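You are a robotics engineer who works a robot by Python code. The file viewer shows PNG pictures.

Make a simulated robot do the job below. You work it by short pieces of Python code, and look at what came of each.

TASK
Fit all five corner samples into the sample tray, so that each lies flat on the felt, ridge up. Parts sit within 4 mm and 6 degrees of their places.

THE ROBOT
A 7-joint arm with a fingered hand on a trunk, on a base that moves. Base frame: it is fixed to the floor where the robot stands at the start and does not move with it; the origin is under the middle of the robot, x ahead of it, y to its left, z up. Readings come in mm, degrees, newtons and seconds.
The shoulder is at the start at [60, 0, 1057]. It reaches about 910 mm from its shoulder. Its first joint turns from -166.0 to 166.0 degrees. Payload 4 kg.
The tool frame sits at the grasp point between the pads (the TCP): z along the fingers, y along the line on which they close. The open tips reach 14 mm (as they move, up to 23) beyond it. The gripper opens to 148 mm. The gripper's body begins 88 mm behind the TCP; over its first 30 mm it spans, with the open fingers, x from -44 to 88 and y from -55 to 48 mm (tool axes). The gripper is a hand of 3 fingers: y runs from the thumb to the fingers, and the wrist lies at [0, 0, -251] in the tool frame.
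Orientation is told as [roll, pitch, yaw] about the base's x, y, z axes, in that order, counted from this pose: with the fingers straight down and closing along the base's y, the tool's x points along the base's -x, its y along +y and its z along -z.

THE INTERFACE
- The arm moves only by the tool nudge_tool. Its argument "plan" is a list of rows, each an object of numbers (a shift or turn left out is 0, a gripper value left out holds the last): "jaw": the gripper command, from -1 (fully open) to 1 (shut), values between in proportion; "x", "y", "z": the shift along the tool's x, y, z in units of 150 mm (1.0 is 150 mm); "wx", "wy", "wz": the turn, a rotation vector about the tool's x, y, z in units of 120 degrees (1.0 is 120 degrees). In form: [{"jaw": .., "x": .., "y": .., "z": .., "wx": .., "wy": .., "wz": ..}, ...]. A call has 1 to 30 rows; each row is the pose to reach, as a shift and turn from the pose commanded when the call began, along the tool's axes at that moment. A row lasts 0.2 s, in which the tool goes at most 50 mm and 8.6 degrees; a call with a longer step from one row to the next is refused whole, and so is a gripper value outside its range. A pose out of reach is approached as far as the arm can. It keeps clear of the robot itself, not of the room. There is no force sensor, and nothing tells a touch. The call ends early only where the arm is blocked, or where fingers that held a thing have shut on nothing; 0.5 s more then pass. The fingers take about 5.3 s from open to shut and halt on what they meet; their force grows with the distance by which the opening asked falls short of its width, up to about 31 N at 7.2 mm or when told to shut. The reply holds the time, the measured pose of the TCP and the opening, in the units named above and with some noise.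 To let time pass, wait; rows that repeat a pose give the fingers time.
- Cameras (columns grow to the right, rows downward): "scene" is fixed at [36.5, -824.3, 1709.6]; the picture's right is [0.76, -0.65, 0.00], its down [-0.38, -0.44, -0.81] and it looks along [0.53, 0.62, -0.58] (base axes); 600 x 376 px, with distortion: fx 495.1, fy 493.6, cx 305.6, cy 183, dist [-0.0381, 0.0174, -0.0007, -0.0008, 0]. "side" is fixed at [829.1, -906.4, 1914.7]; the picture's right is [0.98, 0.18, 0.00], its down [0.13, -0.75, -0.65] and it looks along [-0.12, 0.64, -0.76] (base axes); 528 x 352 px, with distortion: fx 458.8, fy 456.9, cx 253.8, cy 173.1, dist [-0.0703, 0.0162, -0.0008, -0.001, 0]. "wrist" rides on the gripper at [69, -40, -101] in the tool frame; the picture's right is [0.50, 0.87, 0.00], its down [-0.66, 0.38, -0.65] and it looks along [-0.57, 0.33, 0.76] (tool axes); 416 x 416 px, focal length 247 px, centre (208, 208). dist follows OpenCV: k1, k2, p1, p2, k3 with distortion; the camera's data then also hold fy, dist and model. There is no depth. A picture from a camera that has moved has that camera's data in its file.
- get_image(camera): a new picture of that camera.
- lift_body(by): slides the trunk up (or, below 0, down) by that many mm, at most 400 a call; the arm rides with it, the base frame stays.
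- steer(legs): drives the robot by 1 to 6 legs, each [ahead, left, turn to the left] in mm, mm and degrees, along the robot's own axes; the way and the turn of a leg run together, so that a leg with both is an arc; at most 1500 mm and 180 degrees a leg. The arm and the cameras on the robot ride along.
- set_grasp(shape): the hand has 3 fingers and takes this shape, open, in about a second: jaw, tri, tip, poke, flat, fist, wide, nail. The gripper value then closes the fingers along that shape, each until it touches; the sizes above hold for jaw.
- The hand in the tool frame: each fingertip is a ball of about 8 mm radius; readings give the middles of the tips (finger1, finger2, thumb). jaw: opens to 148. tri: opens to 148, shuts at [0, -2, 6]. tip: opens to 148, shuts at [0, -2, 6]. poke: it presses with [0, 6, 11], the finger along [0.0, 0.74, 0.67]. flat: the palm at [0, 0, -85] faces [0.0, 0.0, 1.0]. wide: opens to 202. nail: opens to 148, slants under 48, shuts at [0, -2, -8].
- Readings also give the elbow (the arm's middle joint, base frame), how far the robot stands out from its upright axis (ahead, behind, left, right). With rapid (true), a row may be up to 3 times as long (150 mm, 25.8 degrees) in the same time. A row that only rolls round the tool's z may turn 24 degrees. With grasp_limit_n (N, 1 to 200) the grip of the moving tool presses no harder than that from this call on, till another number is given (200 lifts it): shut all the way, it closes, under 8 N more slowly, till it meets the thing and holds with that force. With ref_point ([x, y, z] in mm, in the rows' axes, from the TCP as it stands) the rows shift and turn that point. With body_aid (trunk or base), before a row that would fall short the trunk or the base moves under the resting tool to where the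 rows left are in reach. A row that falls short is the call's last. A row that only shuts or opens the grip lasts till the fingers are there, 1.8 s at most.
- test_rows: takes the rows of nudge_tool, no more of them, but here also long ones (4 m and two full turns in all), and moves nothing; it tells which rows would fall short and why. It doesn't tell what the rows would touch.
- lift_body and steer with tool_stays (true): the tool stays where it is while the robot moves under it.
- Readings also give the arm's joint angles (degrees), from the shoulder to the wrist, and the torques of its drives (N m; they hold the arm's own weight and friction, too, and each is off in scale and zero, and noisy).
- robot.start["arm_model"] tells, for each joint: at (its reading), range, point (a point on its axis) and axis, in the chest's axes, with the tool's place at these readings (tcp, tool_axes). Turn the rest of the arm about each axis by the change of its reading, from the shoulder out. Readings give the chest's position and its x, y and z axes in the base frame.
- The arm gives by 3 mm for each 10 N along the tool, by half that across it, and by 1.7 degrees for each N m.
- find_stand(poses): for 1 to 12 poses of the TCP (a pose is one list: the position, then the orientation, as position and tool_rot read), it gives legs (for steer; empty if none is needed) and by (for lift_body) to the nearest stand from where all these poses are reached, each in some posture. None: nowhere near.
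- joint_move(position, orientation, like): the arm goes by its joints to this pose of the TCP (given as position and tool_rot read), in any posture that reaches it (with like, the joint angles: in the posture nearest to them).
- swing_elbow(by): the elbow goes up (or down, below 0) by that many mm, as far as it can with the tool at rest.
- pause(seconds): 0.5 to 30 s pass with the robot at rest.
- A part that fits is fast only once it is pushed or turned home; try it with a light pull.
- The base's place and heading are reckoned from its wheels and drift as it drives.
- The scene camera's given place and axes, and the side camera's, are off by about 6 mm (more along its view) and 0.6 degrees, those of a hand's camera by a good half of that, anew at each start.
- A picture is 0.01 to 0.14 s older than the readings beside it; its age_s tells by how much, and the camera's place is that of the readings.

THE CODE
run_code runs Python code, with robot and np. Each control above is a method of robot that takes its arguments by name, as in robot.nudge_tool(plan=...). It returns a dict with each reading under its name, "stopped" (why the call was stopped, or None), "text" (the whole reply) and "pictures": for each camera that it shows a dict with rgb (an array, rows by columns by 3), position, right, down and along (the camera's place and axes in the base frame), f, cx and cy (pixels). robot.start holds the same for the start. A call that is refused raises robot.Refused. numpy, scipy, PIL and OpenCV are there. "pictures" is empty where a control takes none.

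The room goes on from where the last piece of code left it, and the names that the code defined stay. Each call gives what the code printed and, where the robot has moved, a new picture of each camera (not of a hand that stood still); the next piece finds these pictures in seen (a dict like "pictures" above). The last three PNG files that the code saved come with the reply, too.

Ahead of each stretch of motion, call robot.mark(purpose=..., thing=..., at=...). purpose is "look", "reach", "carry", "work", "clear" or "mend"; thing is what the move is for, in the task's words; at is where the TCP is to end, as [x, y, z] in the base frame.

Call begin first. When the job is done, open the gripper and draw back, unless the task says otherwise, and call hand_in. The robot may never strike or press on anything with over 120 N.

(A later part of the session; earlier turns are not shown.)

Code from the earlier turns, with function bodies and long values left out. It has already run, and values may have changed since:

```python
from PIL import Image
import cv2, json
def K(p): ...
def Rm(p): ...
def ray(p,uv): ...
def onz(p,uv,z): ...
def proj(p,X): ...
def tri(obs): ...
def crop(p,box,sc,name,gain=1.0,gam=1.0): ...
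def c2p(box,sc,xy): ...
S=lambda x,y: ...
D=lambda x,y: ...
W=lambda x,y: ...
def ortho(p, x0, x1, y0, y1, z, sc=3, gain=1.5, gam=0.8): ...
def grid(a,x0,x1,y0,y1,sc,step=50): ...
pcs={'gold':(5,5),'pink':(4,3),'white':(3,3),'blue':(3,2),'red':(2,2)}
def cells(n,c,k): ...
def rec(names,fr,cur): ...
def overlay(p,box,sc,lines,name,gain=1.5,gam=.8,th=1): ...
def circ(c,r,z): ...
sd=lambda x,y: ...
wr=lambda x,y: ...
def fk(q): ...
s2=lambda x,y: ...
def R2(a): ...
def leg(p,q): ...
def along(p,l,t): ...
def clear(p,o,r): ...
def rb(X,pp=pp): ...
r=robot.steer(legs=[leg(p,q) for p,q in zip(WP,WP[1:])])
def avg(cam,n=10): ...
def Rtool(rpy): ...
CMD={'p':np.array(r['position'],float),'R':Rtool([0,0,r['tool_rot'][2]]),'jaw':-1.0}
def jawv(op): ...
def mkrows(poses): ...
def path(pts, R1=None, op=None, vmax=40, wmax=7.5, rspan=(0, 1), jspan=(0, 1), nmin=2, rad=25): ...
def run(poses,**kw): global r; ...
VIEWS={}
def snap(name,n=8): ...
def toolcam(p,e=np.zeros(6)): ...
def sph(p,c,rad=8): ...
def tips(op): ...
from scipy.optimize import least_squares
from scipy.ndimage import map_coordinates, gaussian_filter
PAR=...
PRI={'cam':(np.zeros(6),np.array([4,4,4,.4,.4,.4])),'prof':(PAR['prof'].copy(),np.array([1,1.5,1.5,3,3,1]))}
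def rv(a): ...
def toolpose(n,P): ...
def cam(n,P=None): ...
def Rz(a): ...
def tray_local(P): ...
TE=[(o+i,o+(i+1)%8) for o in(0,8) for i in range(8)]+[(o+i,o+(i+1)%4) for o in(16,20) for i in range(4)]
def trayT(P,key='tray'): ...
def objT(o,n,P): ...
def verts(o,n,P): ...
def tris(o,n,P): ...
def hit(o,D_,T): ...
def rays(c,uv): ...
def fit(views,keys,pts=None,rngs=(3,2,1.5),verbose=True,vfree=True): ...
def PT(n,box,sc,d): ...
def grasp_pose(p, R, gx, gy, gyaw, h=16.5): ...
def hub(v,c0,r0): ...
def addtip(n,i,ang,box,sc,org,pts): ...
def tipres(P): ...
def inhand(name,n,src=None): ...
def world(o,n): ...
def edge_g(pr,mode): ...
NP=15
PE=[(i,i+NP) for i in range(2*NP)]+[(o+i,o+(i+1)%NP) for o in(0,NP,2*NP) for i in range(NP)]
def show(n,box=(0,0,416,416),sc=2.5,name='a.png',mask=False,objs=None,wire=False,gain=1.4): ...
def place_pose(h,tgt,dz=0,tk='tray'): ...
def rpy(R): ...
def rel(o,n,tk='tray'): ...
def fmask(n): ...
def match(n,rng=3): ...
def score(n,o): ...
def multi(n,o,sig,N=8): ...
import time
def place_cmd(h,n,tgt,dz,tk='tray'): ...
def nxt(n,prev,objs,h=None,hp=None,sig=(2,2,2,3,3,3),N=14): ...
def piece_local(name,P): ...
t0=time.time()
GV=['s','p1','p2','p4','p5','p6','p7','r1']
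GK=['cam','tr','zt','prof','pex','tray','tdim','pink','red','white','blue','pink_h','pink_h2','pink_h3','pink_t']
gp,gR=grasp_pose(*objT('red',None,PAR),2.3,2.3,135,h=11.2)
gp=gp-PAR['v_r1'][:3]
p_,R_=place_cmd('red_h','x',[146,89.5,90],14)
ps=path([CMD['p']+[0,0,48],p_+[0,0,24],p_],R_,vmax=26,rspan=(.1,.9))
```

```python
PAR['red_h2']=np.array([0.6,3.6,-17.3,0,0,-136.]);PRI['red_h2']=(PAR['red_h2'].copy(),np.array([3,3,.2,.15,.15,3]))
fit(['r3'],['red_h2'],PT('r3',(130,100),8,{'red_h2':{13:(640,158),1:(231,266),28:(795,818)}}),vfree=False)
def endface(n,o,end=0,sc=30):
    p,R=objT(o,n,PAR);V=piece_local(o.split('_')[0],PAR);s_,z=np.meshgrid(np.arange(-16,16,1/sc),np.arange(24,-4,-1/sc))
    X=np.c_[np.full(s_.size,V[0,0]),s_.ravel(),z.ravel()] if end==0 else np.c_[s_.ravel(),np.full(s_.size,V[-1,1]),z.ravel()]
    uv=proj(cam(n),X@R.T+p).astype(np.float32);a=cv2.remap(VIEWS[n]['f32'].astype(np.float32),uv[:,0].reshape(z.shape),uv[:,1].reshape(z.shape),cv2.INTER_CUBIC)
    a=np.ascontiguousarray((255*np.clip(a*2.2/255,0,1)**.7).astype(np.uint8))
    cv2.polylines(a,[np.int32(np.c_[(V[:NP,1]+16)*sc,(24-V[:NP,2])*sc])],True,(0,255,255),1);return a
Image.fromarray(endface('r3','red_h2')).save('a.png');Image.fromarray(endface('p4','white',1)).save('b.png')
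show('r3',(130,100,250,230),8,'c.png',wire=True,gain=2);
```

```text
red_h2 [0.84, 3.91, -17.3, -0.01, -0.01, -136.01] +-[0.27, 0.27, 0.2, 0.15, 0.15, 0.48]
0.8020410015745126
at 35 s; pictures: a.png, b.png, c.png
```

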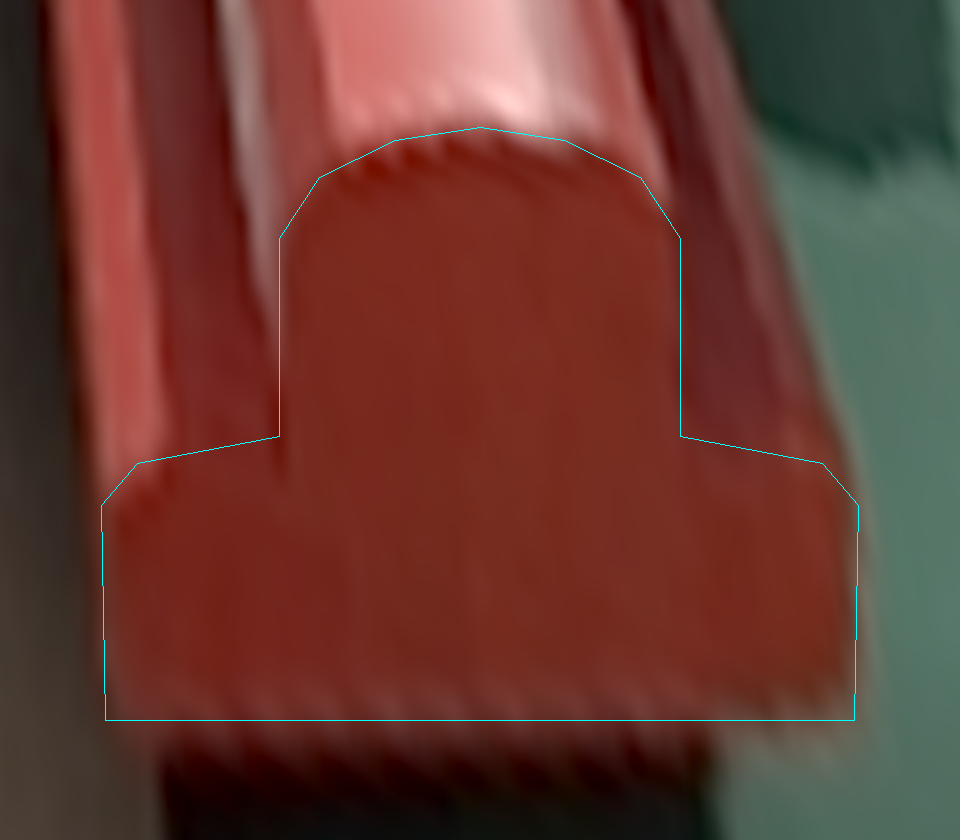

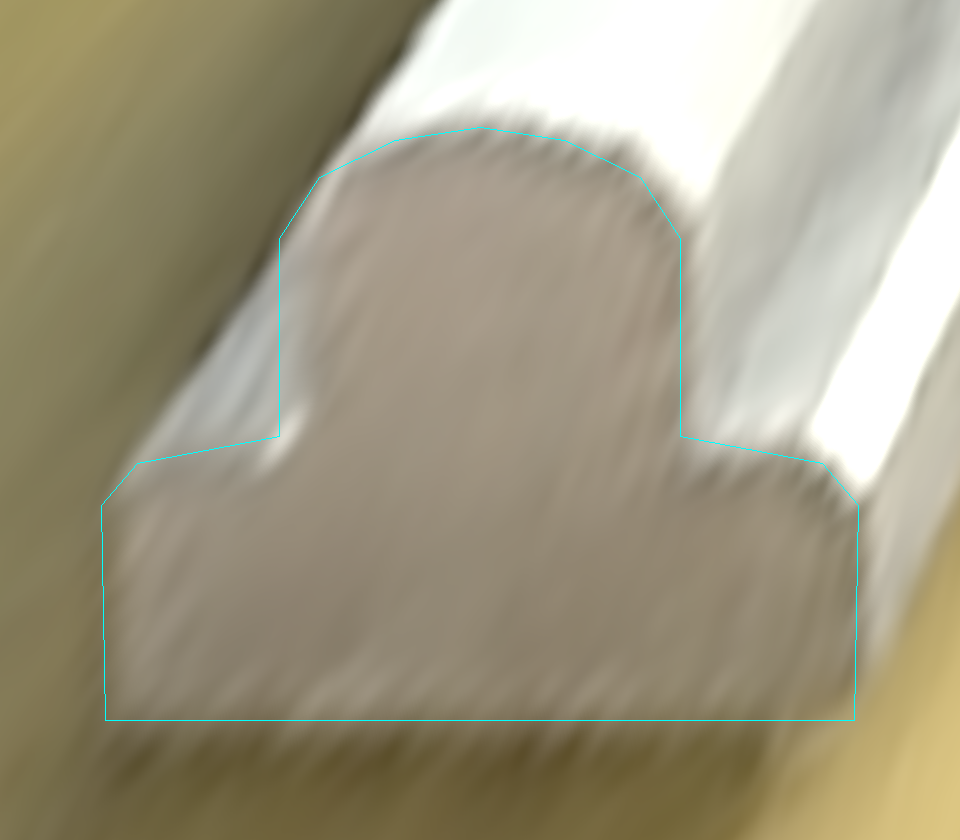

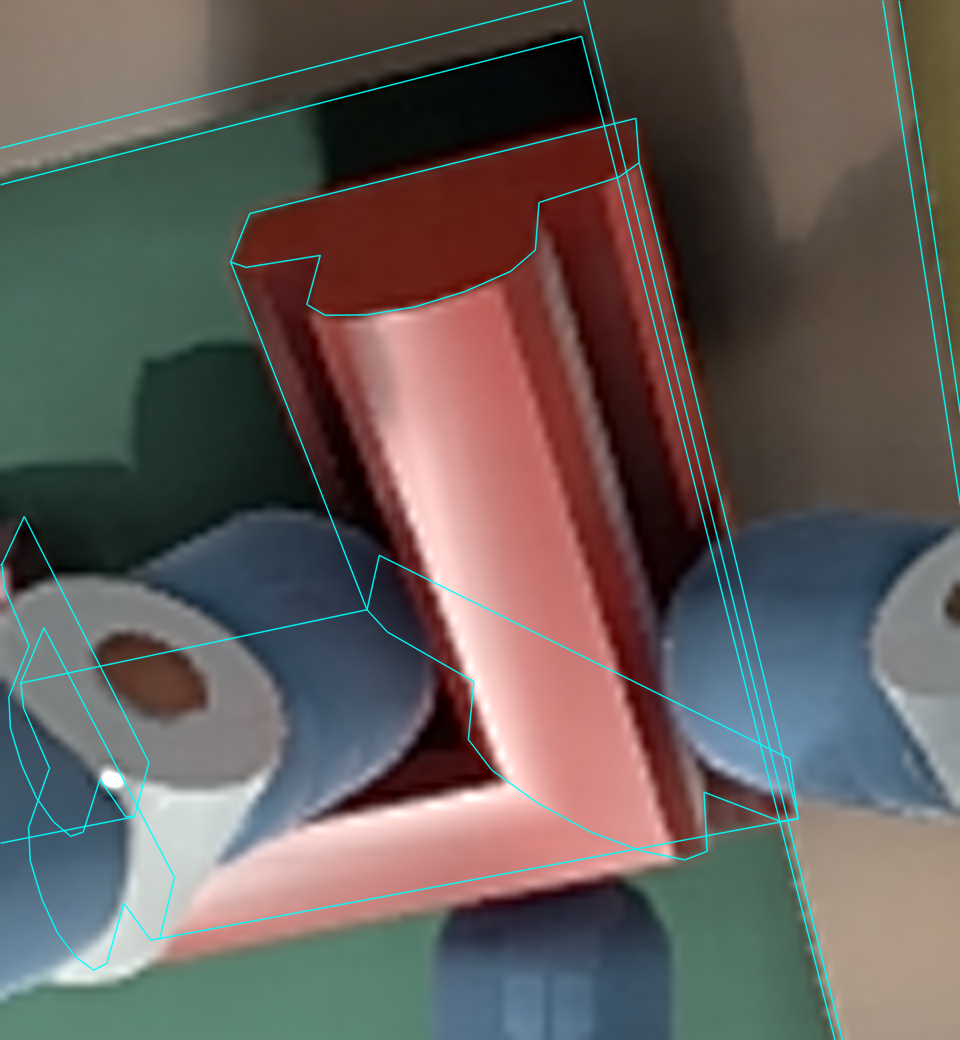

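```python
VIEWS['r3']['objs']=['tray','pink_t','white'];VIEWS['r3']['occ']=['red_h2']
GV=['s','p1','p2','p4','p5','p6','p7','r3']
fit(GV,GK,rngs=(1.5,1));print(rel('red_h2','r3'))
show('r3',(0,30,300,330),3.6,gain=2);
```

```text
cam [4.02, 3.25, -2.08, -0.01, -0.26, 0.14] +-[0.23, 0.21, 0.46, 0.06, 0.07, 0.07]
tr [8.91, 6.02] +-[0.18, 0.51]
zt [754.61] +-[0.5]
prof [12.63, 7.29, 6.67, 16.22, 19.94, 25.98] +-[0.03, 0.09, 0.03, 0.09, 0.11, 0.09]
pex [-0.4, 0.24] +-[0.19, 0.06]
tray [924.36, 0.79, -104.03] +-[0.35, 0.35, 0.1]
tdim [155.8, 129.53, 19.45, 18.99, 11.55, 52.45, 129.47, 25.75] +-[0.28, 0.22, 0.05, 0.1, 0.11, 0.27, 0.26, 0.09]
pink [757.04, -25.16, -92.47] +-[0.35, 0.37, 0.11]
red [748.2, -193.33, -79.24] +-[0.41, 0.46, 0.2]
white [830.16, 70.82, 155.48] +-[0.4, 0.39, 0.14]
blue [966.83, 175.13, 55.2] +-[1.17, 0.96, 1.49]
pink_h [-39.36, -4.87, -18.19, -0.08, -0.07, 0.75] +-[0.2, 0.17, 0.51, 0.25, 0.18, 0.1]
pink_h2 [-39.33, -5.31, -19.31, -5.02, -0.1, -0.07] +-[0.2, 0.18, 0.53, 0.24, 0.2, 0.11]
pink_h3 [-39.37, -5.37, -19.2, -5.08, -0.07, -0.09] +-[0.2, 0.17, 0.52, 0.24, 0.19, 0.11]
pink_t [39.57, 90.21, -90.22] +-[0.1, 0.17, 0.07]
v_s [0.18, -0.48, -0.14, -0.04, 0.1, 0.01] 
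v_p1 [-0.02, 0.18, -0.31, -0.01, 0.14, 0.02] 
v_p2 [-0.71, 0.58, 0.13, 0.13, 0.14, 0.16] 
v_p4 [0.27, 0.71, 0.84, 0.1, 0.09, -0.13] 
v_p5 [0.31, -0.12, -0.38, -0.16, -0.04, 0.09] 
v_p6 [0.13, -0.23, -0.14, -0.05, 0.24, 0.04] 
v_p7 [-0.14, -0.6, 0.28, -0.2, 0.1, -0.04] 
v_r3 [0.12, -0.19, -0.28, -0.0, 0.08, -0.0] 
{'s:tray': (158, 0.12), 's:red': (10, 0.2), 's:white': (30, 0.19), 's:blue': (23, 0.17), 'p1:tray': (165, 0.1), 'p1:pink': (157, 0.06), 'p1:red': (75, 0.13), 'p1:white': (108, 0.06), 'p2:pink': (169, 0.07), 'p2:red': (108, 0.17), 'p2:tray': (106, 0.13), 'p2:white': (81, 0.06), 'p4:pink_h': (165, 0.07), 'p4:red': (125, 0.14), 'p4:tray': (80, 0.13), 'p4:white': (62, 0.08), 'p5:pink_h2': (151, 0.08), 'p5:tray': (219, 0.11), 'p5:red': (55, 0.13), 'p6:pink_h3': (157, 0.09), 'p6:tray': (220, 0.09), 'p6:red': (59, 0.18), 'p7:pink_t': (156, 0.12), 'p7:tray': (242, 0.11), 'p7:red': (70, 0.12), 'r3:tray': (258, 0.19), 'r3:pink_t': (76, 0.15), 'r3:white': (107, 0.15)}
(array([145.71,  87.71,  13.53]), array([-1.000e-02,  8.000e-02,  8.988e+01]))
at 35 s; pictures: a.png
```

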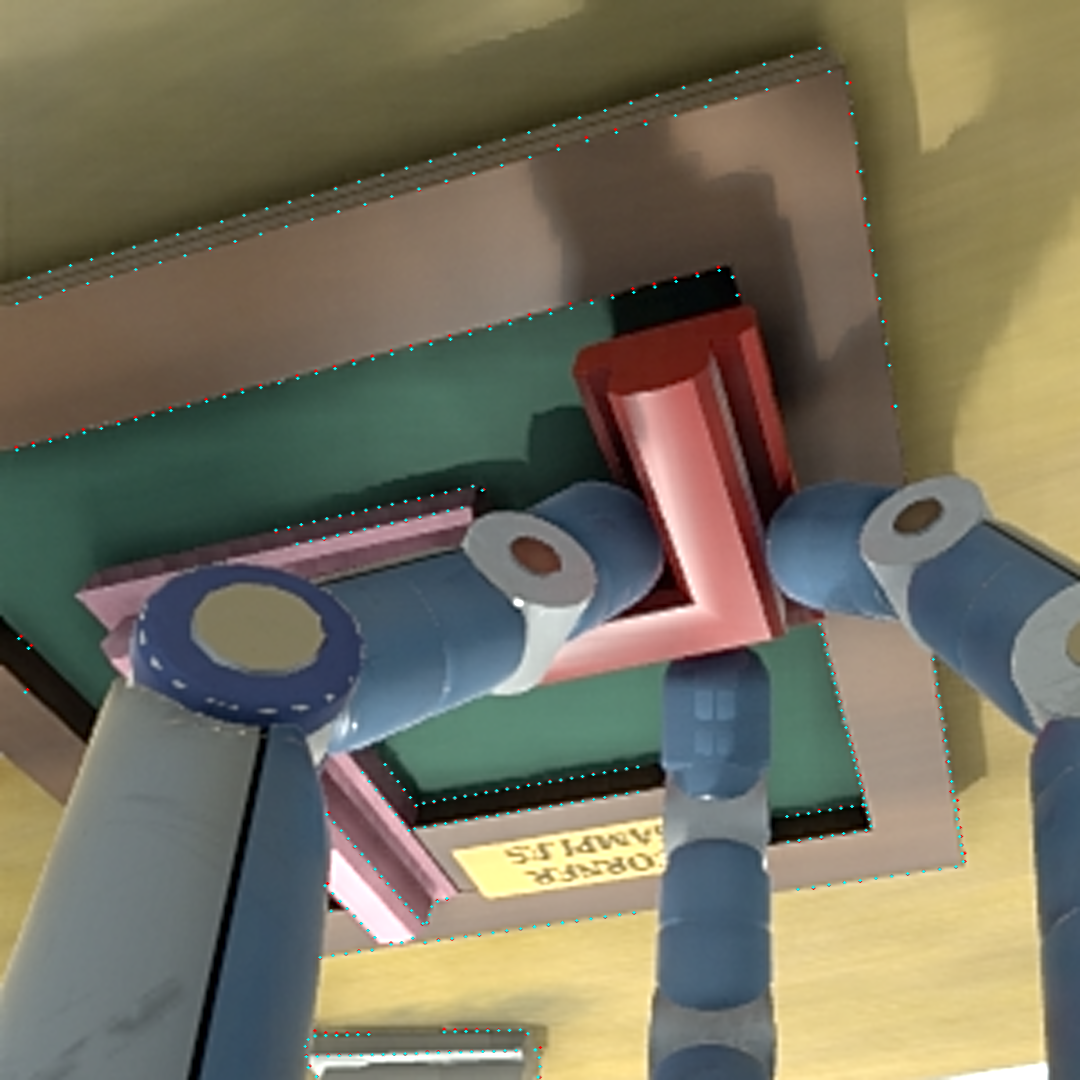

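```python
p_,R_=place_cmd('red_h2','r3',[142.3,90.1,90],2.5)
robot.mark(purpose='carry',thing='red corner sample',at=(p_-[0,0,2.5]).round(1).tolist())
run(path([p_+[0,0,8.5],p_],R_,vmax=3.5,wmax=2.5,rspan=(0,.45),rad=2))
v=nxt('r4','r3',['tray','pink_t','white']);v['occ']=['red_h2']
fit(['r4'],[],rngs=(2,1.5,1));print(rel('red_h2','r4'),r['joint torques'])
show('r4',(100,90,280,260),6,wire=True,gain=2,objs=['tray','pink_t','red_h2']);
```

```text
6 rows; cmd [ 980.9 -157.6  786.2] meas [980.0, -156.9, 788.1] [-0.1, 0.1, 121.7] open 18.8 [[14.8, 8.7, 5.5], [-15.7, 8.8, 6.5], [0.5, -17.7, 6.5]] q [-19.5, 76.0, -39.4, 53.1, 43.9, 62.8, 70.8] chest [631.9, 427.1, 1107.0]
r4 cam in cmd tool [  67.77  -37.06 -102.95] [[0.4954, 0.8686, -0.0011], [-0.6586, 0.3748, -0.6525], [-0.5664, 0.324, 0.7578]]
v_r4 [0.44, -0.1, -0.23, -0.04, 0.16, -0.11] 
{'r4:tray': (245, 0.16), 'r4:pink_t': (56, 0.13), 'r4:white': (110, 0.14)}
(array([142.15,  90.36,   2.55]), array([-6.000e-02,  6.000e-02,  8.989e+01])) [-0.38, -20.6, -3.79, -3.82, 0.04, -0.14, 0.04]
at 37 s; pictures: scene, wrist, side, a.png
```

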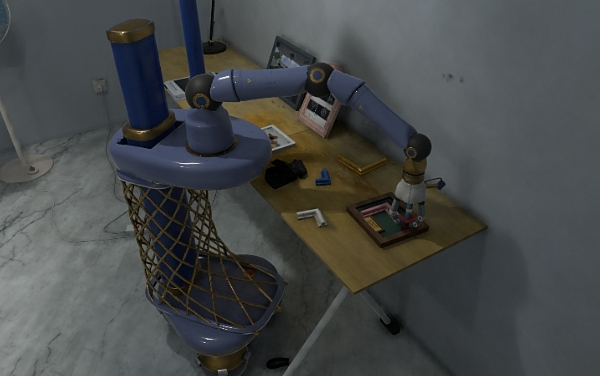

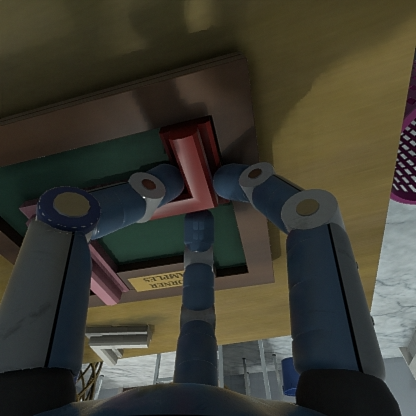

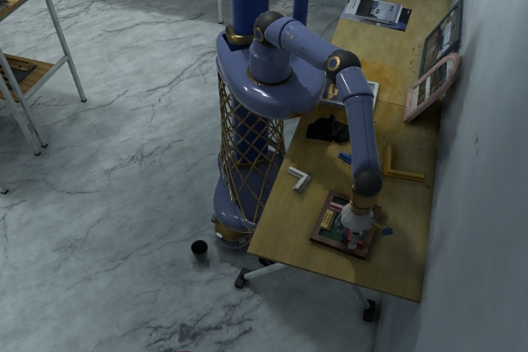

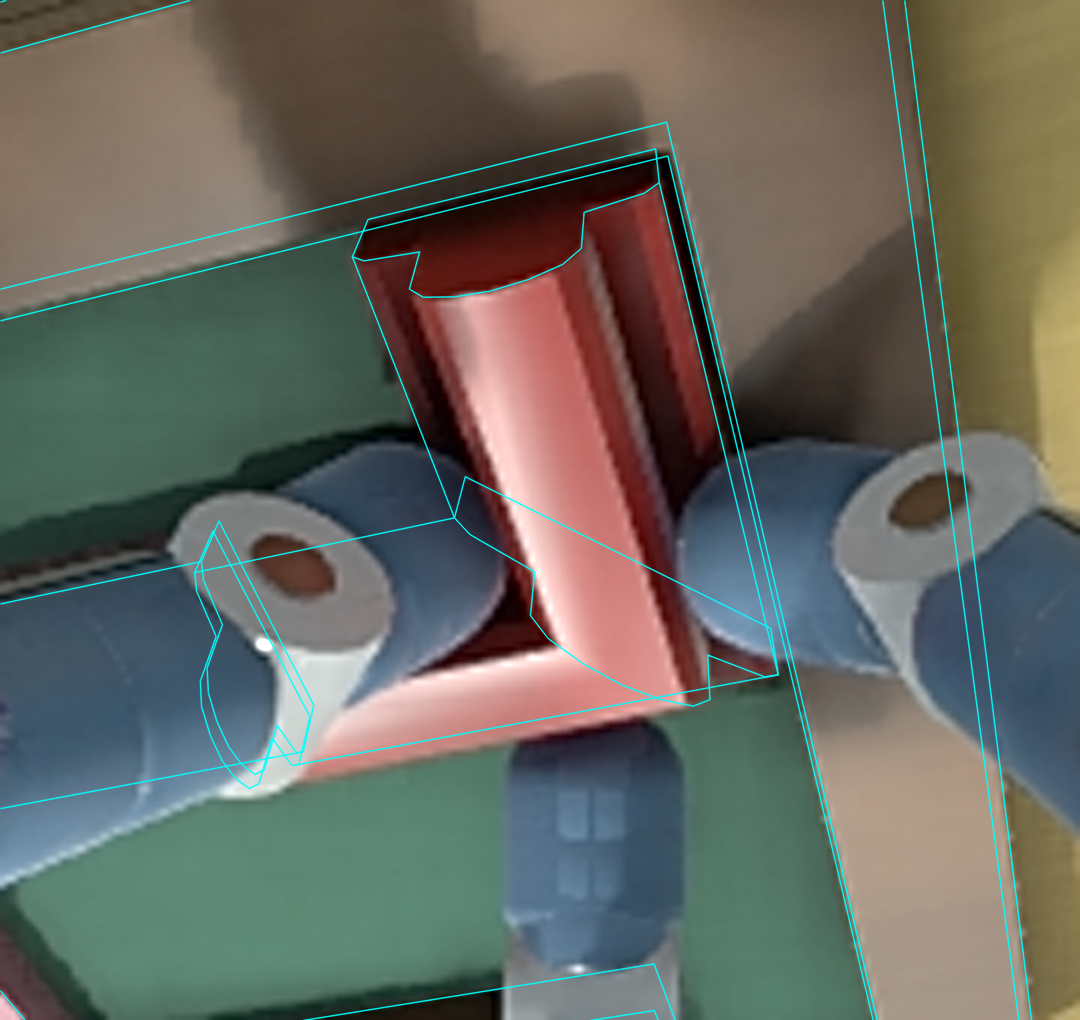

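```python
for uv in((580,634),(760,596),(900,560)): print('back edge',onz(cam('s'),c2p((110,120),4,uv),754.6).round())
p_,R_=place_cmd('red_h2','r4',[142.8,90.3,90],-0.1)
robot.mark(purpose='carry',thing='red corner sample',at=p_.round(1).tolist())
ps=path([p_],R_,vmax=4);ps+=[(p_,R_,CMD['jaw']),(p_,R_,jawv(31))]
run(ps)
nxt('r5','r4',['red_t','pink_t','tray','white']);PAR['red_t']=np.array([142.8,90.3,90]);PRI['red_t']=(PAR['red_t'].copy(),np.array([3,3,3.]))
fit(['r5'],['red_t'],rngs=(1.5,1));show('r5',(100,90,280,260),6,'b.png',wire=True,gain=2)
PAR['gold']=np.array([1102.3,141.5,-3.3]);PRI['gold']=(PAR['gold'].copy(),np.array([4,4,3.]))
gp,gR=grasp_pose(*objT('gold',None,PAR),2.6,2.6,135,h=11.2)
ps=path([CMD['p']+[0,0,42],gp+[0,0,52],gp+[0,0,20]],gR,op=34,vmax=36,rspan=(.1,.92),rad=22)
print(len(ps),robot.test_rows(plan=mkrows(ps))['text'])
```

```text
back edge [1221. -116.  755.]
back edge [1250.   33.  755.]
back edge [1261.  142.  755.]
5 rows; cmd [ 980.7 -158.2  783.6] meas [979.4, -158.4, 785.1] [-0.1, 0.2, 121.7] open 31.2 [[20.8, 11.9, 6.1], [-20.5, 12.1, 5.8], [-0.2, -24.2, 6.4]] q [-19.3, 76.4, -39.4, 52.8, 43.9, 62.7, 70.8] chest [631.8, 427.2, 1107.0]
r5 cam in cmd tool [  67.49  -39.37 -102.63] [[0.495, 0.8689, -0.0031], [-0.6581, 0.3726, -0.6543], [-0.5674, 0.3259, 0.7563]]
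red_t [142.63, 90.67, 90.08] +-[0.1, 0.11, 0.18]
v_r5 [0.23, -0.31, 0.06, -0.08, 0.18, -0.24] 
{'r5:red_t': (88, 0.15), 'r5:pink_t': (76, 0.14), 'r5:tray': (260, 0.19), 'r5:white': (107, 0.18)}
13 every row is in reach
fingertips at the last pose, as now bent (base frame): [[1109.0, 120.0, 787.0], [1081.0, 151.0, 787.0], [1122.0, 159.0, 787.0]]
at 38 s; pictures: scene, wrist, side, b.png
```

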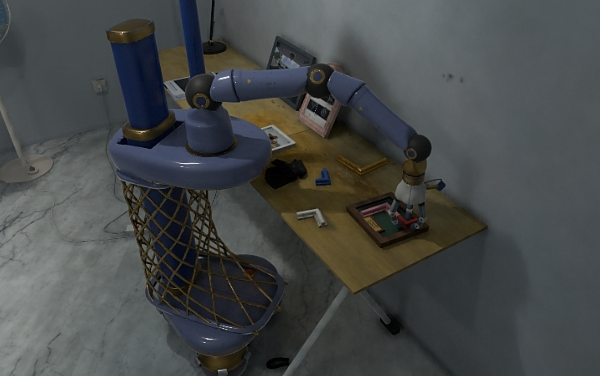

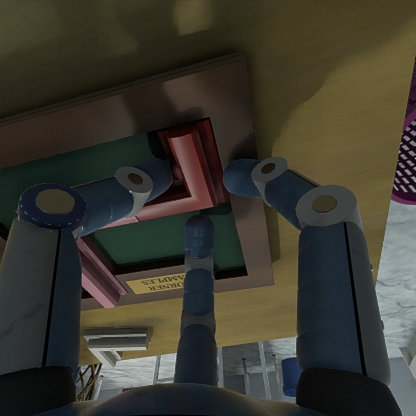

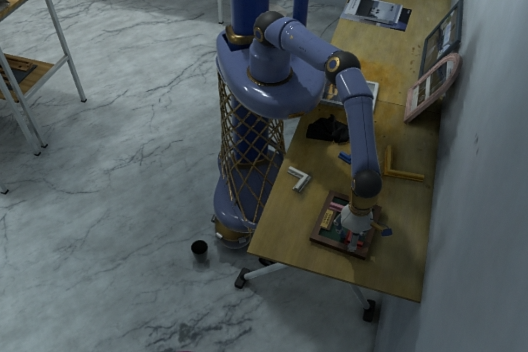

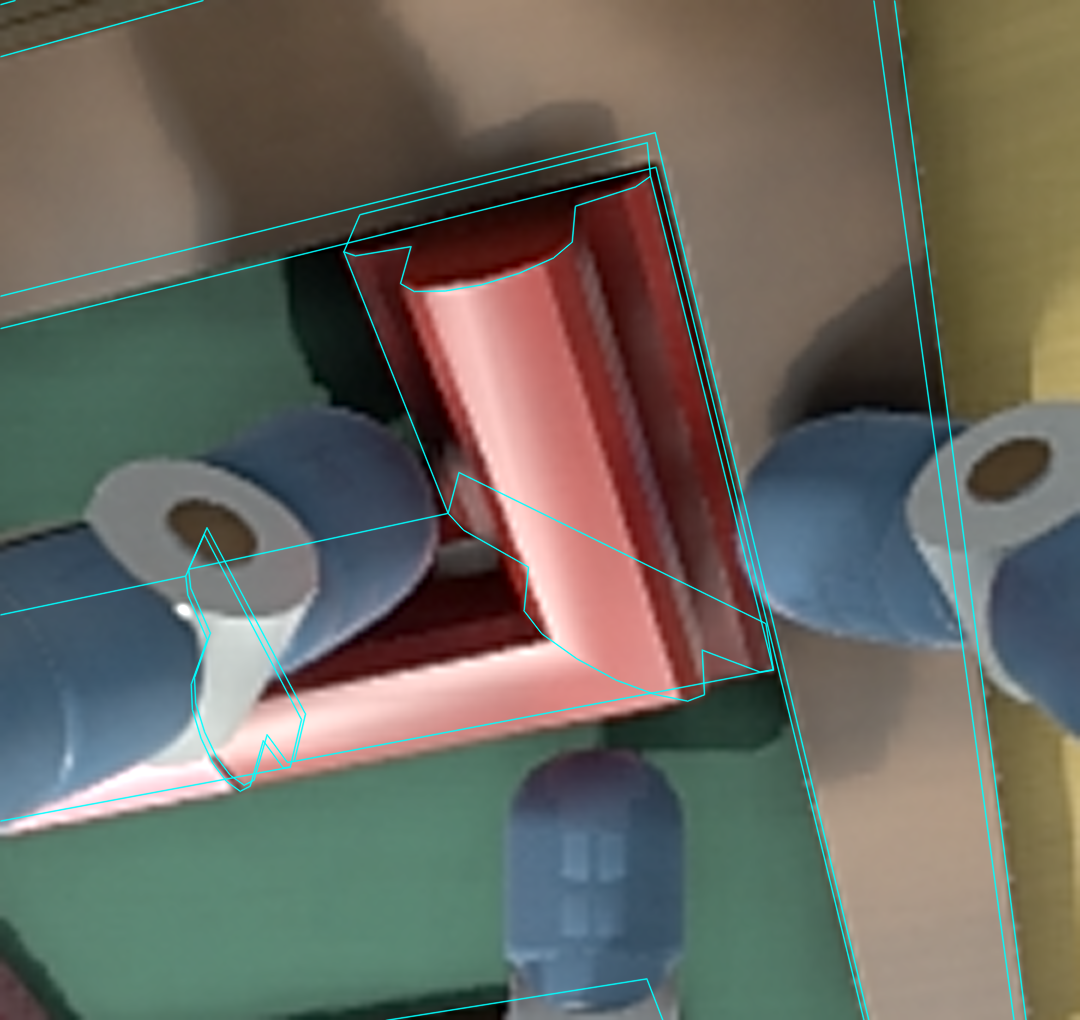

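```python
robot.mark(purpose='reach',thing='gold corner sample',at=gp.round(1).tolist())
run(ps);nxt('g1','r5',['blue','white','gold'])
fit(['g1'],['gold'],rngs=(5,3,2,1.5));print(r['elbow'])
show('g1',wire=True,gain=1.8);crop(VIEWS['g1'],(20,0,280,260),4,'b.png',1.8,.8);
```

```text
13 rows; cmd [1105.   143.9  791.8] meas [1105.3, 143.7, 791.2] [0.1, 0.0, 131.5] open 33.2 [[20.9, 13.3, 6.0], [-20.5, 12.1, 5.8], [1.2, -24.7, 5.8]] q [-60.4, 58.4, -36.4, 93.8, 46.4, 43.8, 78.4] chest [631.9, 427.2, 1107.1]
g1 cam in cmd tool [  66.64  -39.4  -102.89] [[0.4969, 0.8678, -0.0044], [-0.6579, 0.3734, -0.6541], [-0.566, 0.3279, 0.7564]]
gold [1100.44, 140.12, -2.92] +-[0.35, 0.39, 0.17]
v_g1 [-0.11, -1.71, 0.38, -0.1, 0.19, 0.18] 
{'g1:blue': (69, 0.18), 'g1:white': (6, 0.37), 'g1:gold': (78, 0.16)}
[959.5, 342.7, 1259.2]
at 42 s; pictures: scene, wrist, side, a.png, b.png
```

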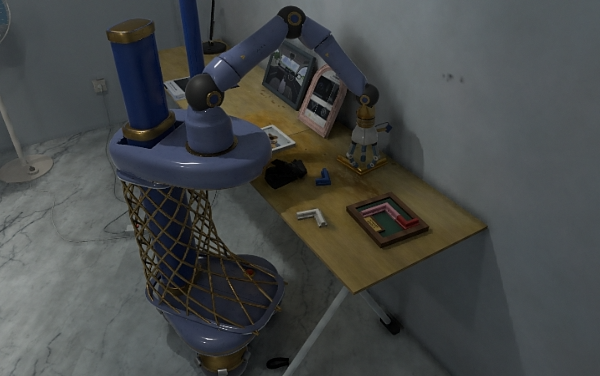

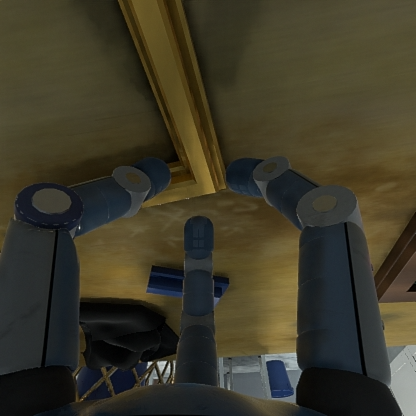

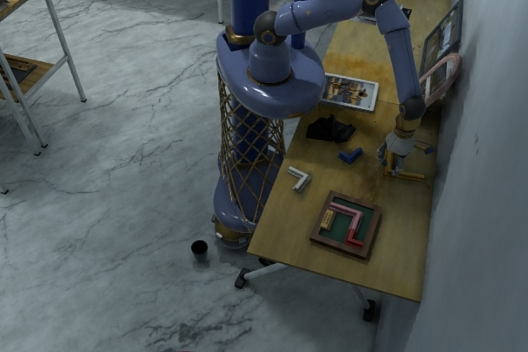

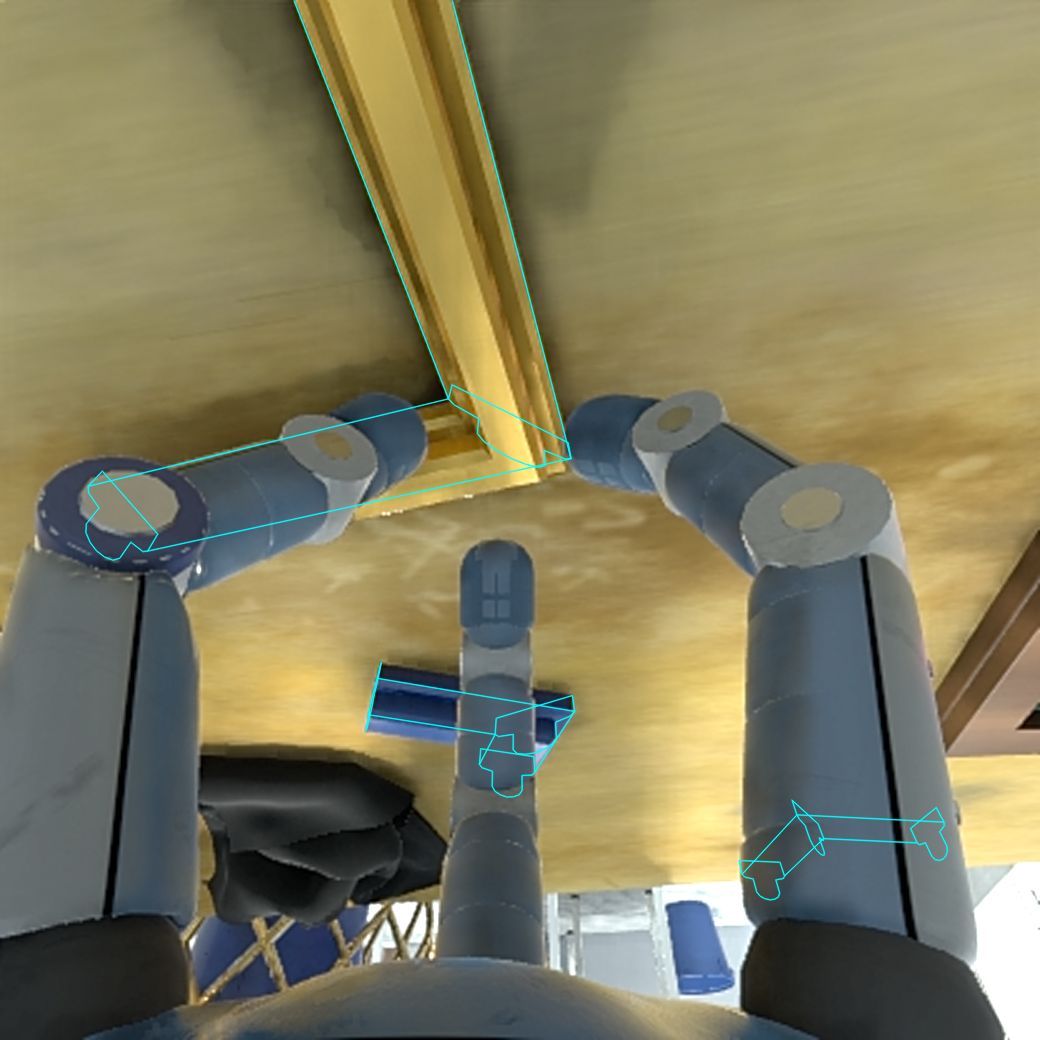

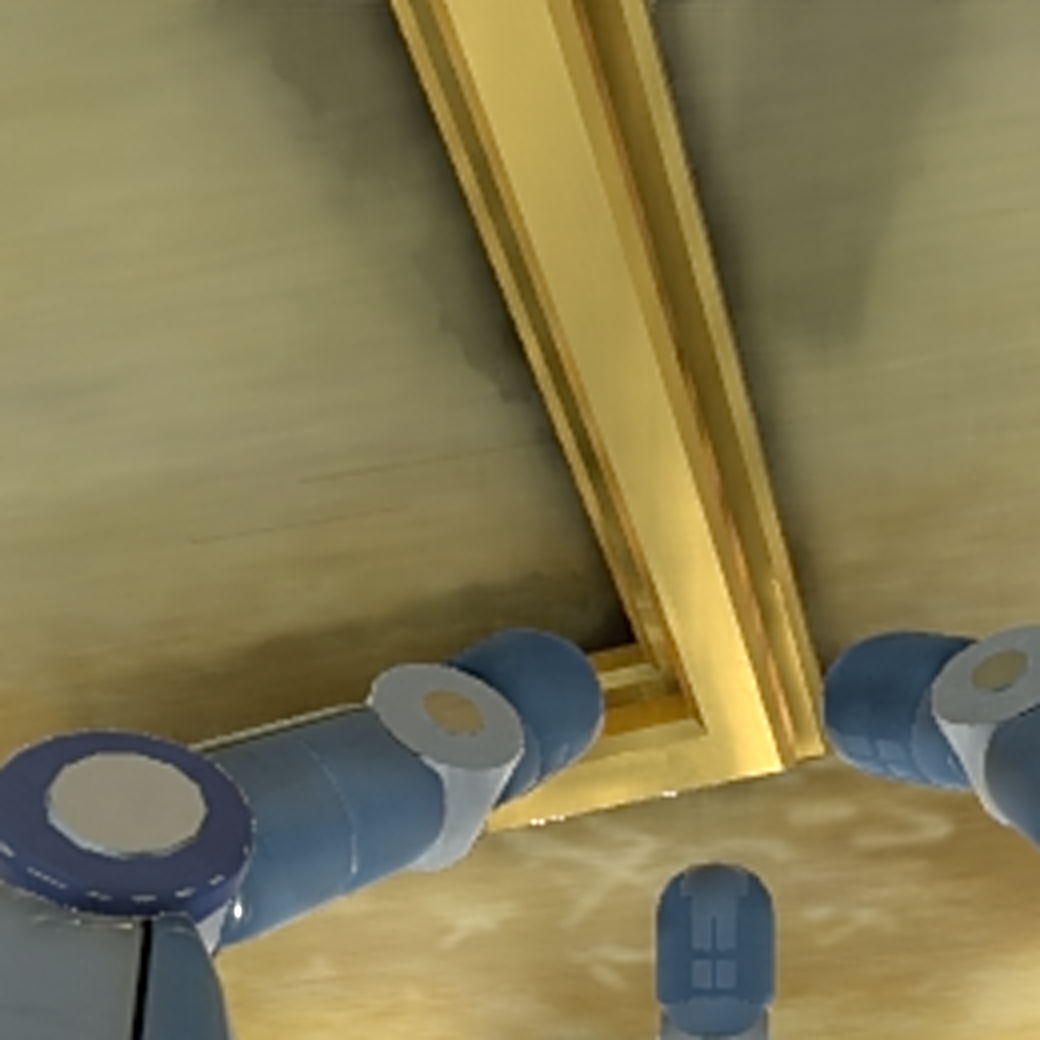

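```python
VIEWS['g1']['objs']=['blue','tray','gold'];PRI['gold']=(PAR['gold'].copy(),np.array([4,4,.3]))
fit(['g1'],['gold'],PT('g1',(20,0),4,{'gold':{28:(823,752),16:(643,661),15:(636,641)}}),vfree=False)
PRI['gold']=(PAR['gold'].copy(),np.array([2,2,2]))
fit(['g1'],['gold','blue'],rngs=(2,1.5,1));show('g1',name='b.png',gain=1.8)
gp,gR=grasp_pose(*objT('gold',None,PAR),2.4,3.0,135.5,h=11.4);gp=gp-PAR['v_g1'][:3]
robot.mark(purpose='reach',thing='gold corner sample',at=gp.round(1).tolist())
ps=path([gp+[0,0,13],gp],gR,op=30,vmax=10,rad=5);ps+=[(gp,gR,jawv(6))]
run(ps,grasp_limit_n=16);print(r['joint torques'])
nxt('g2','g1',['gold_h','tray','blue']);inhand('gold_h','g2')
fit(['g2'],['gold_h'],rngs=(3,2,1.5,1));print(world('gold_h','g2'))
show('g2',(20,0,280,260),4,wire=True,gain=1.8);
```

```text
gold [1096.63, 142.08, -2.96] +-[0.3, 0.27, 0.29]
2.9815670097250244
gold [1096.01, 143.45, -2.96] +-[0.65, 0.45, 0.18]
blue [966.65, 176.09, 55.9] +-[0.73, 0.48, 0.41]
v_g1 [0.03, -1.17, 1.01, -0.03, 0.13, 0.12] 
{'g1:blue': (71, 0.13), 'g1:tray': (25, 0.09), 'g1:gold': (70, 0.15)}
6 rows; cmd [1098.5  147.5  771. ] meas [1096.4, 146.7, 772.0] [-0.2, 0.1, 132.5] open 20.0 [[14.3, 9.8, 5.9], [-16.6, 8.6, 5.4], [0.7, -17.8, 6.7]] q [-59.0, 59.6, -34.0, 95.1, 48.0, 40.8, 75.5] chest [631.9, 427.2, 1107.1]
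[-0.45, -16.69, -3.99, -3.05, 0.04, -0.06, 0.11]
g2 cam in cmd tool [  67.19  -38.33 -102.19] [[0.5, 0.866, 0.0022], [-0.6554, 0.38, -0.6528], [-0.5661, 0.325, 0.7576]]
gold_h [3.08, 6.23, -21.89, -0.33, -0.65, -135.1] +-[0.6, 0.33, 0.92, 0.54, 0.84, 0.19]
v_g2 [-0.86, -0.76, 0.58, 0.17, 0.02, 0.26] 
{'g2:gold_h': (68, 0.16), 'g2:tray': (23, 0.31), 'g2:blue': (88, 0.14)}
(array([1091.01,  144.83,  749.7 ]), array([ 0.86,  0.25, -2.3 ]))
at 44 s; pictures: scene, wrist, side, b.png, a.png
```

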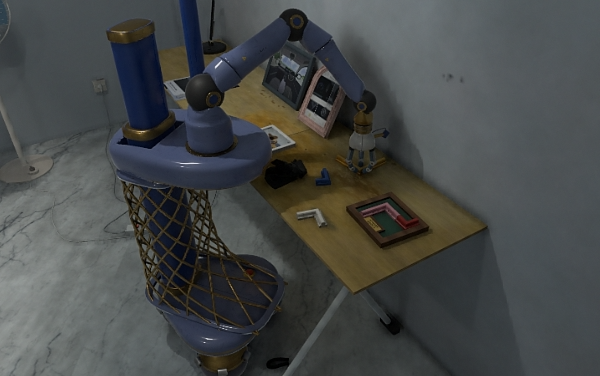

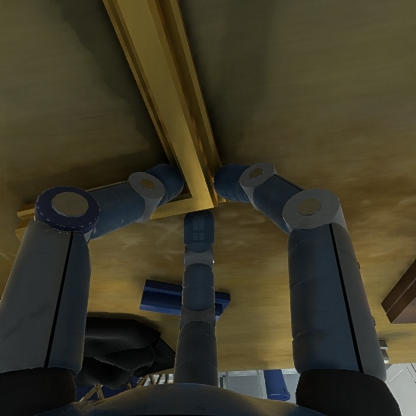

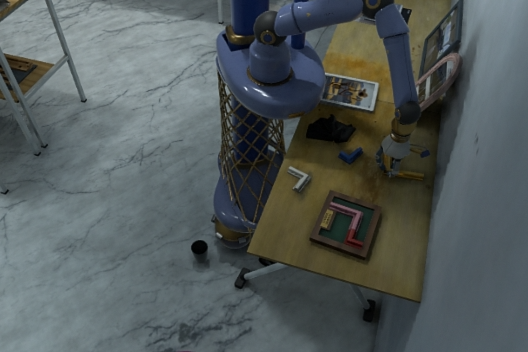

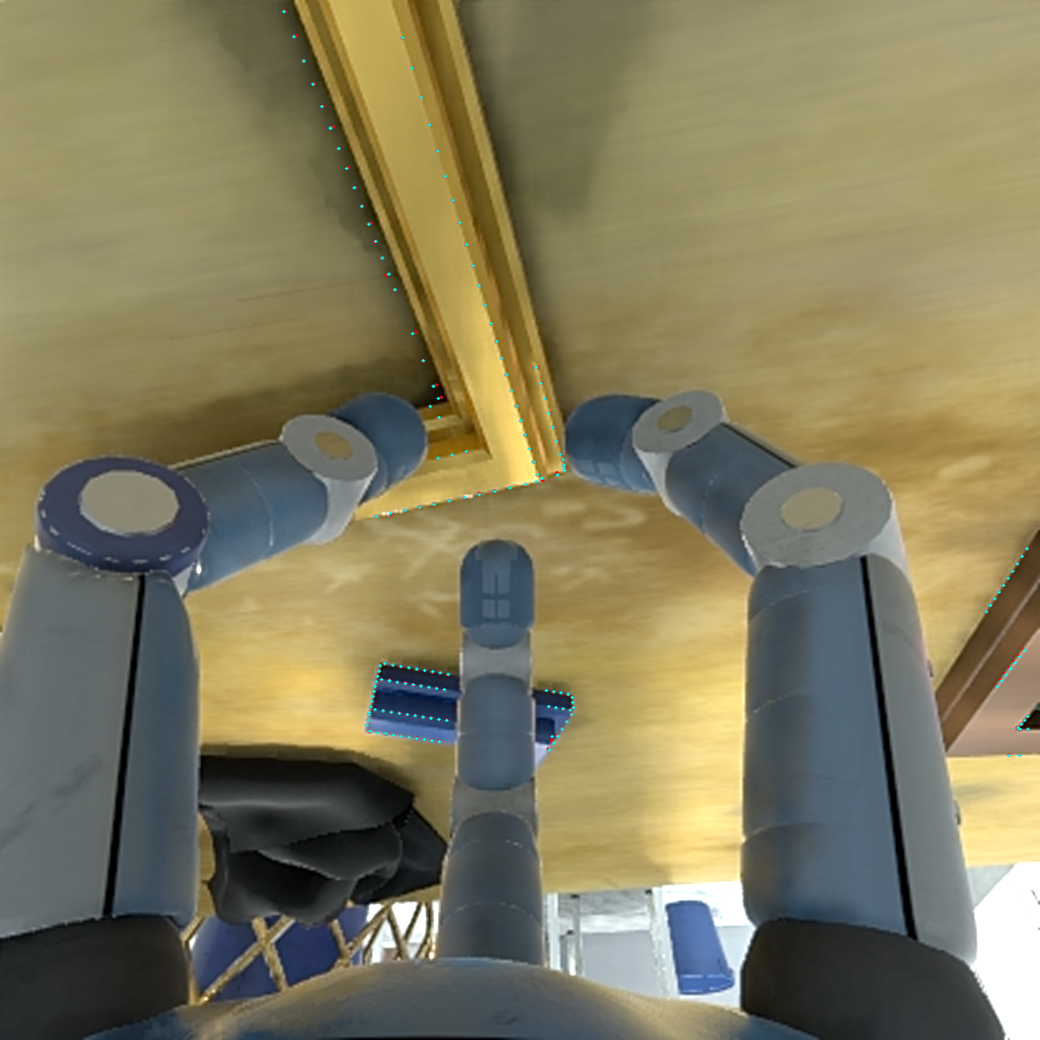

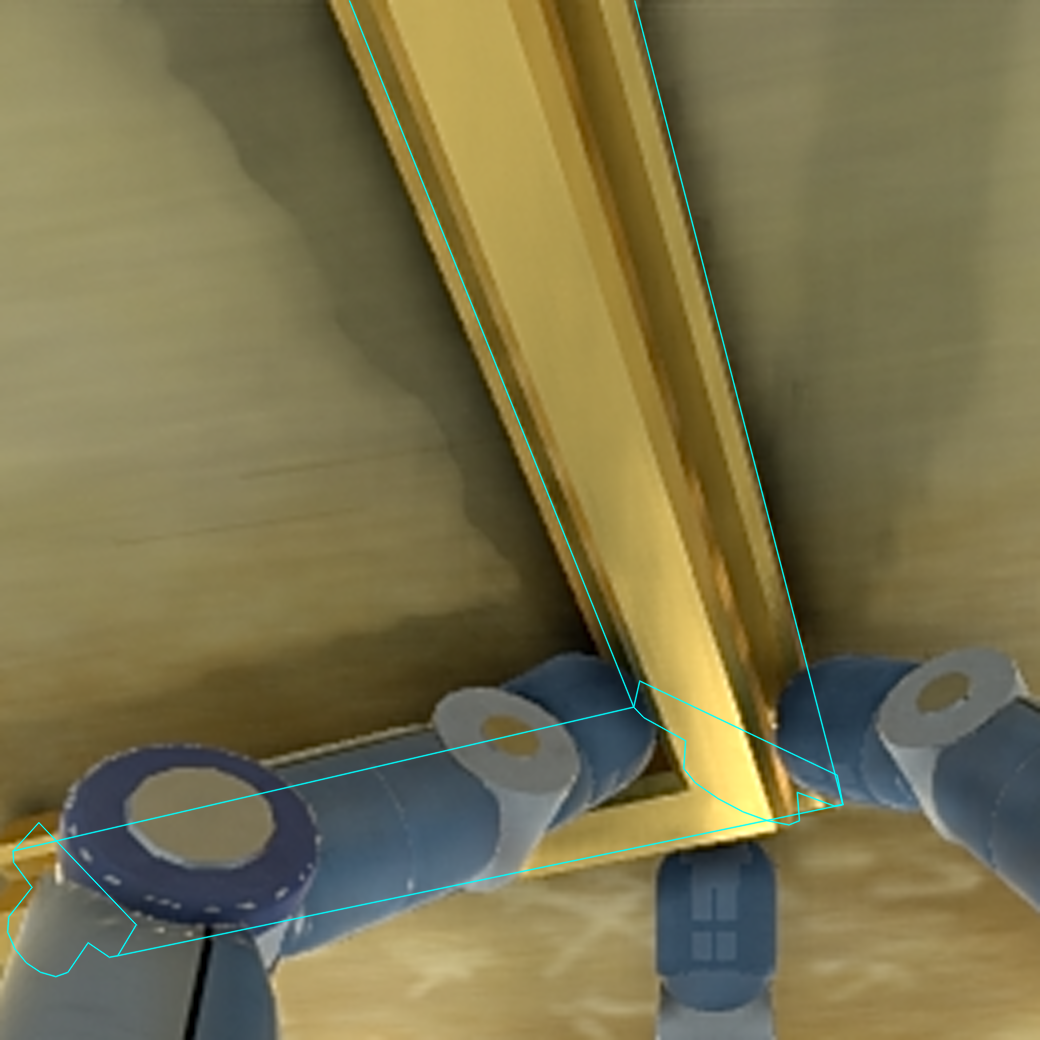

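```python
def manual(n,o,box,sc,d,sig,x0=None,keys=()):
    if x0 is not None: PAR[o]=np.array(x0,float)
    x0=PAR[o].copy();c=cam(n)
    def res(x):
        P=dict(PAR);P[o]=x;V=verts(o,n,P);R_=[]
        for k,xy in d:
            uv=np.array(c2p(box,sc,xy))
            if isinstance(k,int): R_+=list((proj(c,V[k])[0]-uv)/.5)
            else:
                a,b=proj(c,V[list(k)]);t=(b-a)/np.linalg.norm(b-a);R_.append(((uv-a)@[-t[1],t[0]])/.35)
        return np.r_[R_,(x-x0)/np.array(sig)]
    f=least_squares(res,x0);PAR[o]=f.x;PRI[o]=(f.x.copy(),np.array(sig,float));print(o,f.x.round(2),'res',f.fun.round(1))
_match=match
SIL=set()
def match(n,rng=3):
    v=VIEWS[n];c=cam(n);m=fmask(n);img=255*(v['f32']/255)**.7;res=[];o_=c['position']
    allT={o:tris(o,n,PAR) for o in v['objs']+v.get('occ',[])};AT=np.concatenate(list(allT.values()))
    for o in v['objs']:
        V=verts(o,n,PAR);ist=o.startswith('tray');S_=[]
        for i,j in (TE if ist else PE):
            if min((V[[i,j]]-o_)@c['along'])<15: continue
            a,b=proj(c,V[[i,j]]);l=np.linalg.norm(b-a)
            if l<2.5: continue
            k=max(1,min(50 if ist else 30,int(l/(3 if l>25 else 2))));nn=np.array([a[1]-b[1],b[0]-a[0]])/l
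            S_+=[(i,j,t,*nn) for t in (np.arange(k)+.5)/k]
        if not S_: continue
        S_=np.array(S_);I=S_[:,0].astype(int);J=S_[:,1].astype(int);t=S_[:,2:3];N=S_[:,3:5]
        X=V[I]*(1-t)+V[J]*t;uv=proj(c,X);ok=(uv>4).all(1)&(uv<411).all(1);pol=np.zeros(len(I))
        ui=np.clip(uv.round().astype(int),0,415);ok&=m[ui[:,1],ui[:,0]]==0
        dist=np.linalg.norm(X-o_,axis=1);ok&=hit(o_,rays(c,uv),AT)>dist-.4
        oth=[allT[k] for k in allT if k!=o]
        if oth:
            oth=np.concatenate(oth)
            for sg in(-2.5,2.5): ok&=hit(o_,rays(c,uv+sg*N),oth)>dist+(3 if ist else -2)
        if not ist:
            sil=np.isinf(hit(o_,rays(c,uv+.15*N),allT[o]))|np.isinf(hit(o_,rays(c,uv-.15*N),allT[o]))
            lon=J-I==NP;k=I%NP;up=np.where(k<7,1,-1);kk=np.minimum(k,14-k)
            def nb(sg):
                a=np.clip(I+sg*up,0,44);b=np.clip(J+sg*up,0,44);return ((proj(c,V[a]*(1-t)+V[b]*t)-uv)*N).sum(1)
            du,dd=nb(1),nb(-1)
            inner=lon&((kk==1)|(kk==4))&(du*dd<0)&(np.abs(du)>1.5)&(np.abs(dd)>1.0)
            if o.split('_')[0] in SIL or (n,o) in SIL: ok&=sil
            else: pol[inner]=np.sign(du[inner]);ok&=(sil&~(lon&(kk==0)&(np.abs(du)<4)&(np.abs(du)>1)))|inner
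        else:
            low=((I>=8)&(I<16))|(I>=20);dz=np.where(I<16,PAR['tdim'][3]-PAR['tdim'][4],PAR['tdim'][3])*np.where(low,1,-1)
            X2=X+np.c_[0*dz,0*dz,dz];u2=proj(c,X2);vis2=hit(o_,rays(c,u2),allT[o])>np.linalg.norm(X2-o_,axis=1)-.4
            dw=((u2-uv)*N).sum(1);ok&=~(low&vis2&(np.abs(dw)<3));tp=~low&vis2&(I<8);pol[tp]=-np.sign(dw[tp])
        offs=np.arange(-rng-1,rng+1.01,.25)
        G=uv[:,None]+offs[None,:,None]*N[:,None];Tn=np.c_[-N[:,1],N[:,0]][:,None]
        pr=sum(np.stack([map_coordinates(img[...,ch],[(G+k*Tn)[...,1],(G+k*Tn)[...,0]],order=1,mode='nearest') for ch in range(3)],-1) for k in(-1,-.5,0,.5,1))/5
        go=(offs[5:]+offs[:-5])/2;g=pr[:,5:]-pr[:,:-5];lum=g@[.299,.587,.114];g=np.sqrt(lum**2+(.15 if rng<=2 else 1)*((g-lum[...,None])**2).sum(-1))
        g=np.where(pol[:,None]!=0,lum*pol[:,None],g)
        k=np.argmax(g*np.exp(-.5*(go/rng)**2),1);ar=np.arange(len(k))
        for _ in range(3):
            k=np.clip(k,1,len(go)-2);k=k+np.argmax(np.c_[g[ar,k-1],g[ar,k],g[ar,k+1]],1)-1
        ok&=(k>0)&(k<len(go)-1);k=np.clip(k,1,len(go)-2);ok&=g[ar,k]>4
        off=go[k]+.25*np.clip(.5*(g[ar,k-1]-g[ar,k+1])/(g[ar,k-1]-2*g[ar,k]+g[ar,k+1]-1e-9),-1,1)
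        if ok.any(): res.append((o,I[ok],J[ok],t[ok],N[ok],(uv+off[:,None]*N)[ok]))
    return res
SIL.add('gold')
manual('g2','gold_h',(20,0),4,[(28,(838,803)),((1,16),(328,0)),((1,16),(605,658)),((13,28),(634,0)),((13,28),(800,660))],[3,3,.3,.15,.15,3],[.8,3.9,-17,0,0,-135.5])
fit(['g2'],['gold_h'],rngs=(1,1));print(world('gold_h','g2'))
show('g2',(0,0,260,260),4,wire=True,gain=1.8);
```

```text
gold_h [-3.1000e-01  3.0600e+00 -1.6820e+01 -1.1000e-01  8.0000e-02 -1.3519e+02] res [ 0.6 -0.1  2.4 -1.8 -2.4  1.4 -0.4 -0.3  0.6 -0.7  0.5  0.1]
gold_h [0.2, 3.36, -16.82, -0.1, 0.08, -135.16] +-[0.26, 0.19, 0.27, 0.15, 0.15, 0.13]
v_g2 [-0.83, -0.77, 0.59, 0.18, 0.02, 0.27] 
{'g2:gold_h': (44, 0.11), 'g2:tray': (24, 0.3), 'g2:blue': (89, 0.15)}
(array([1095.11,  144.64,  754.78]), array([ 0.2 , -0.1 , -2.35]))
at 44 s; pictures: a.png
```

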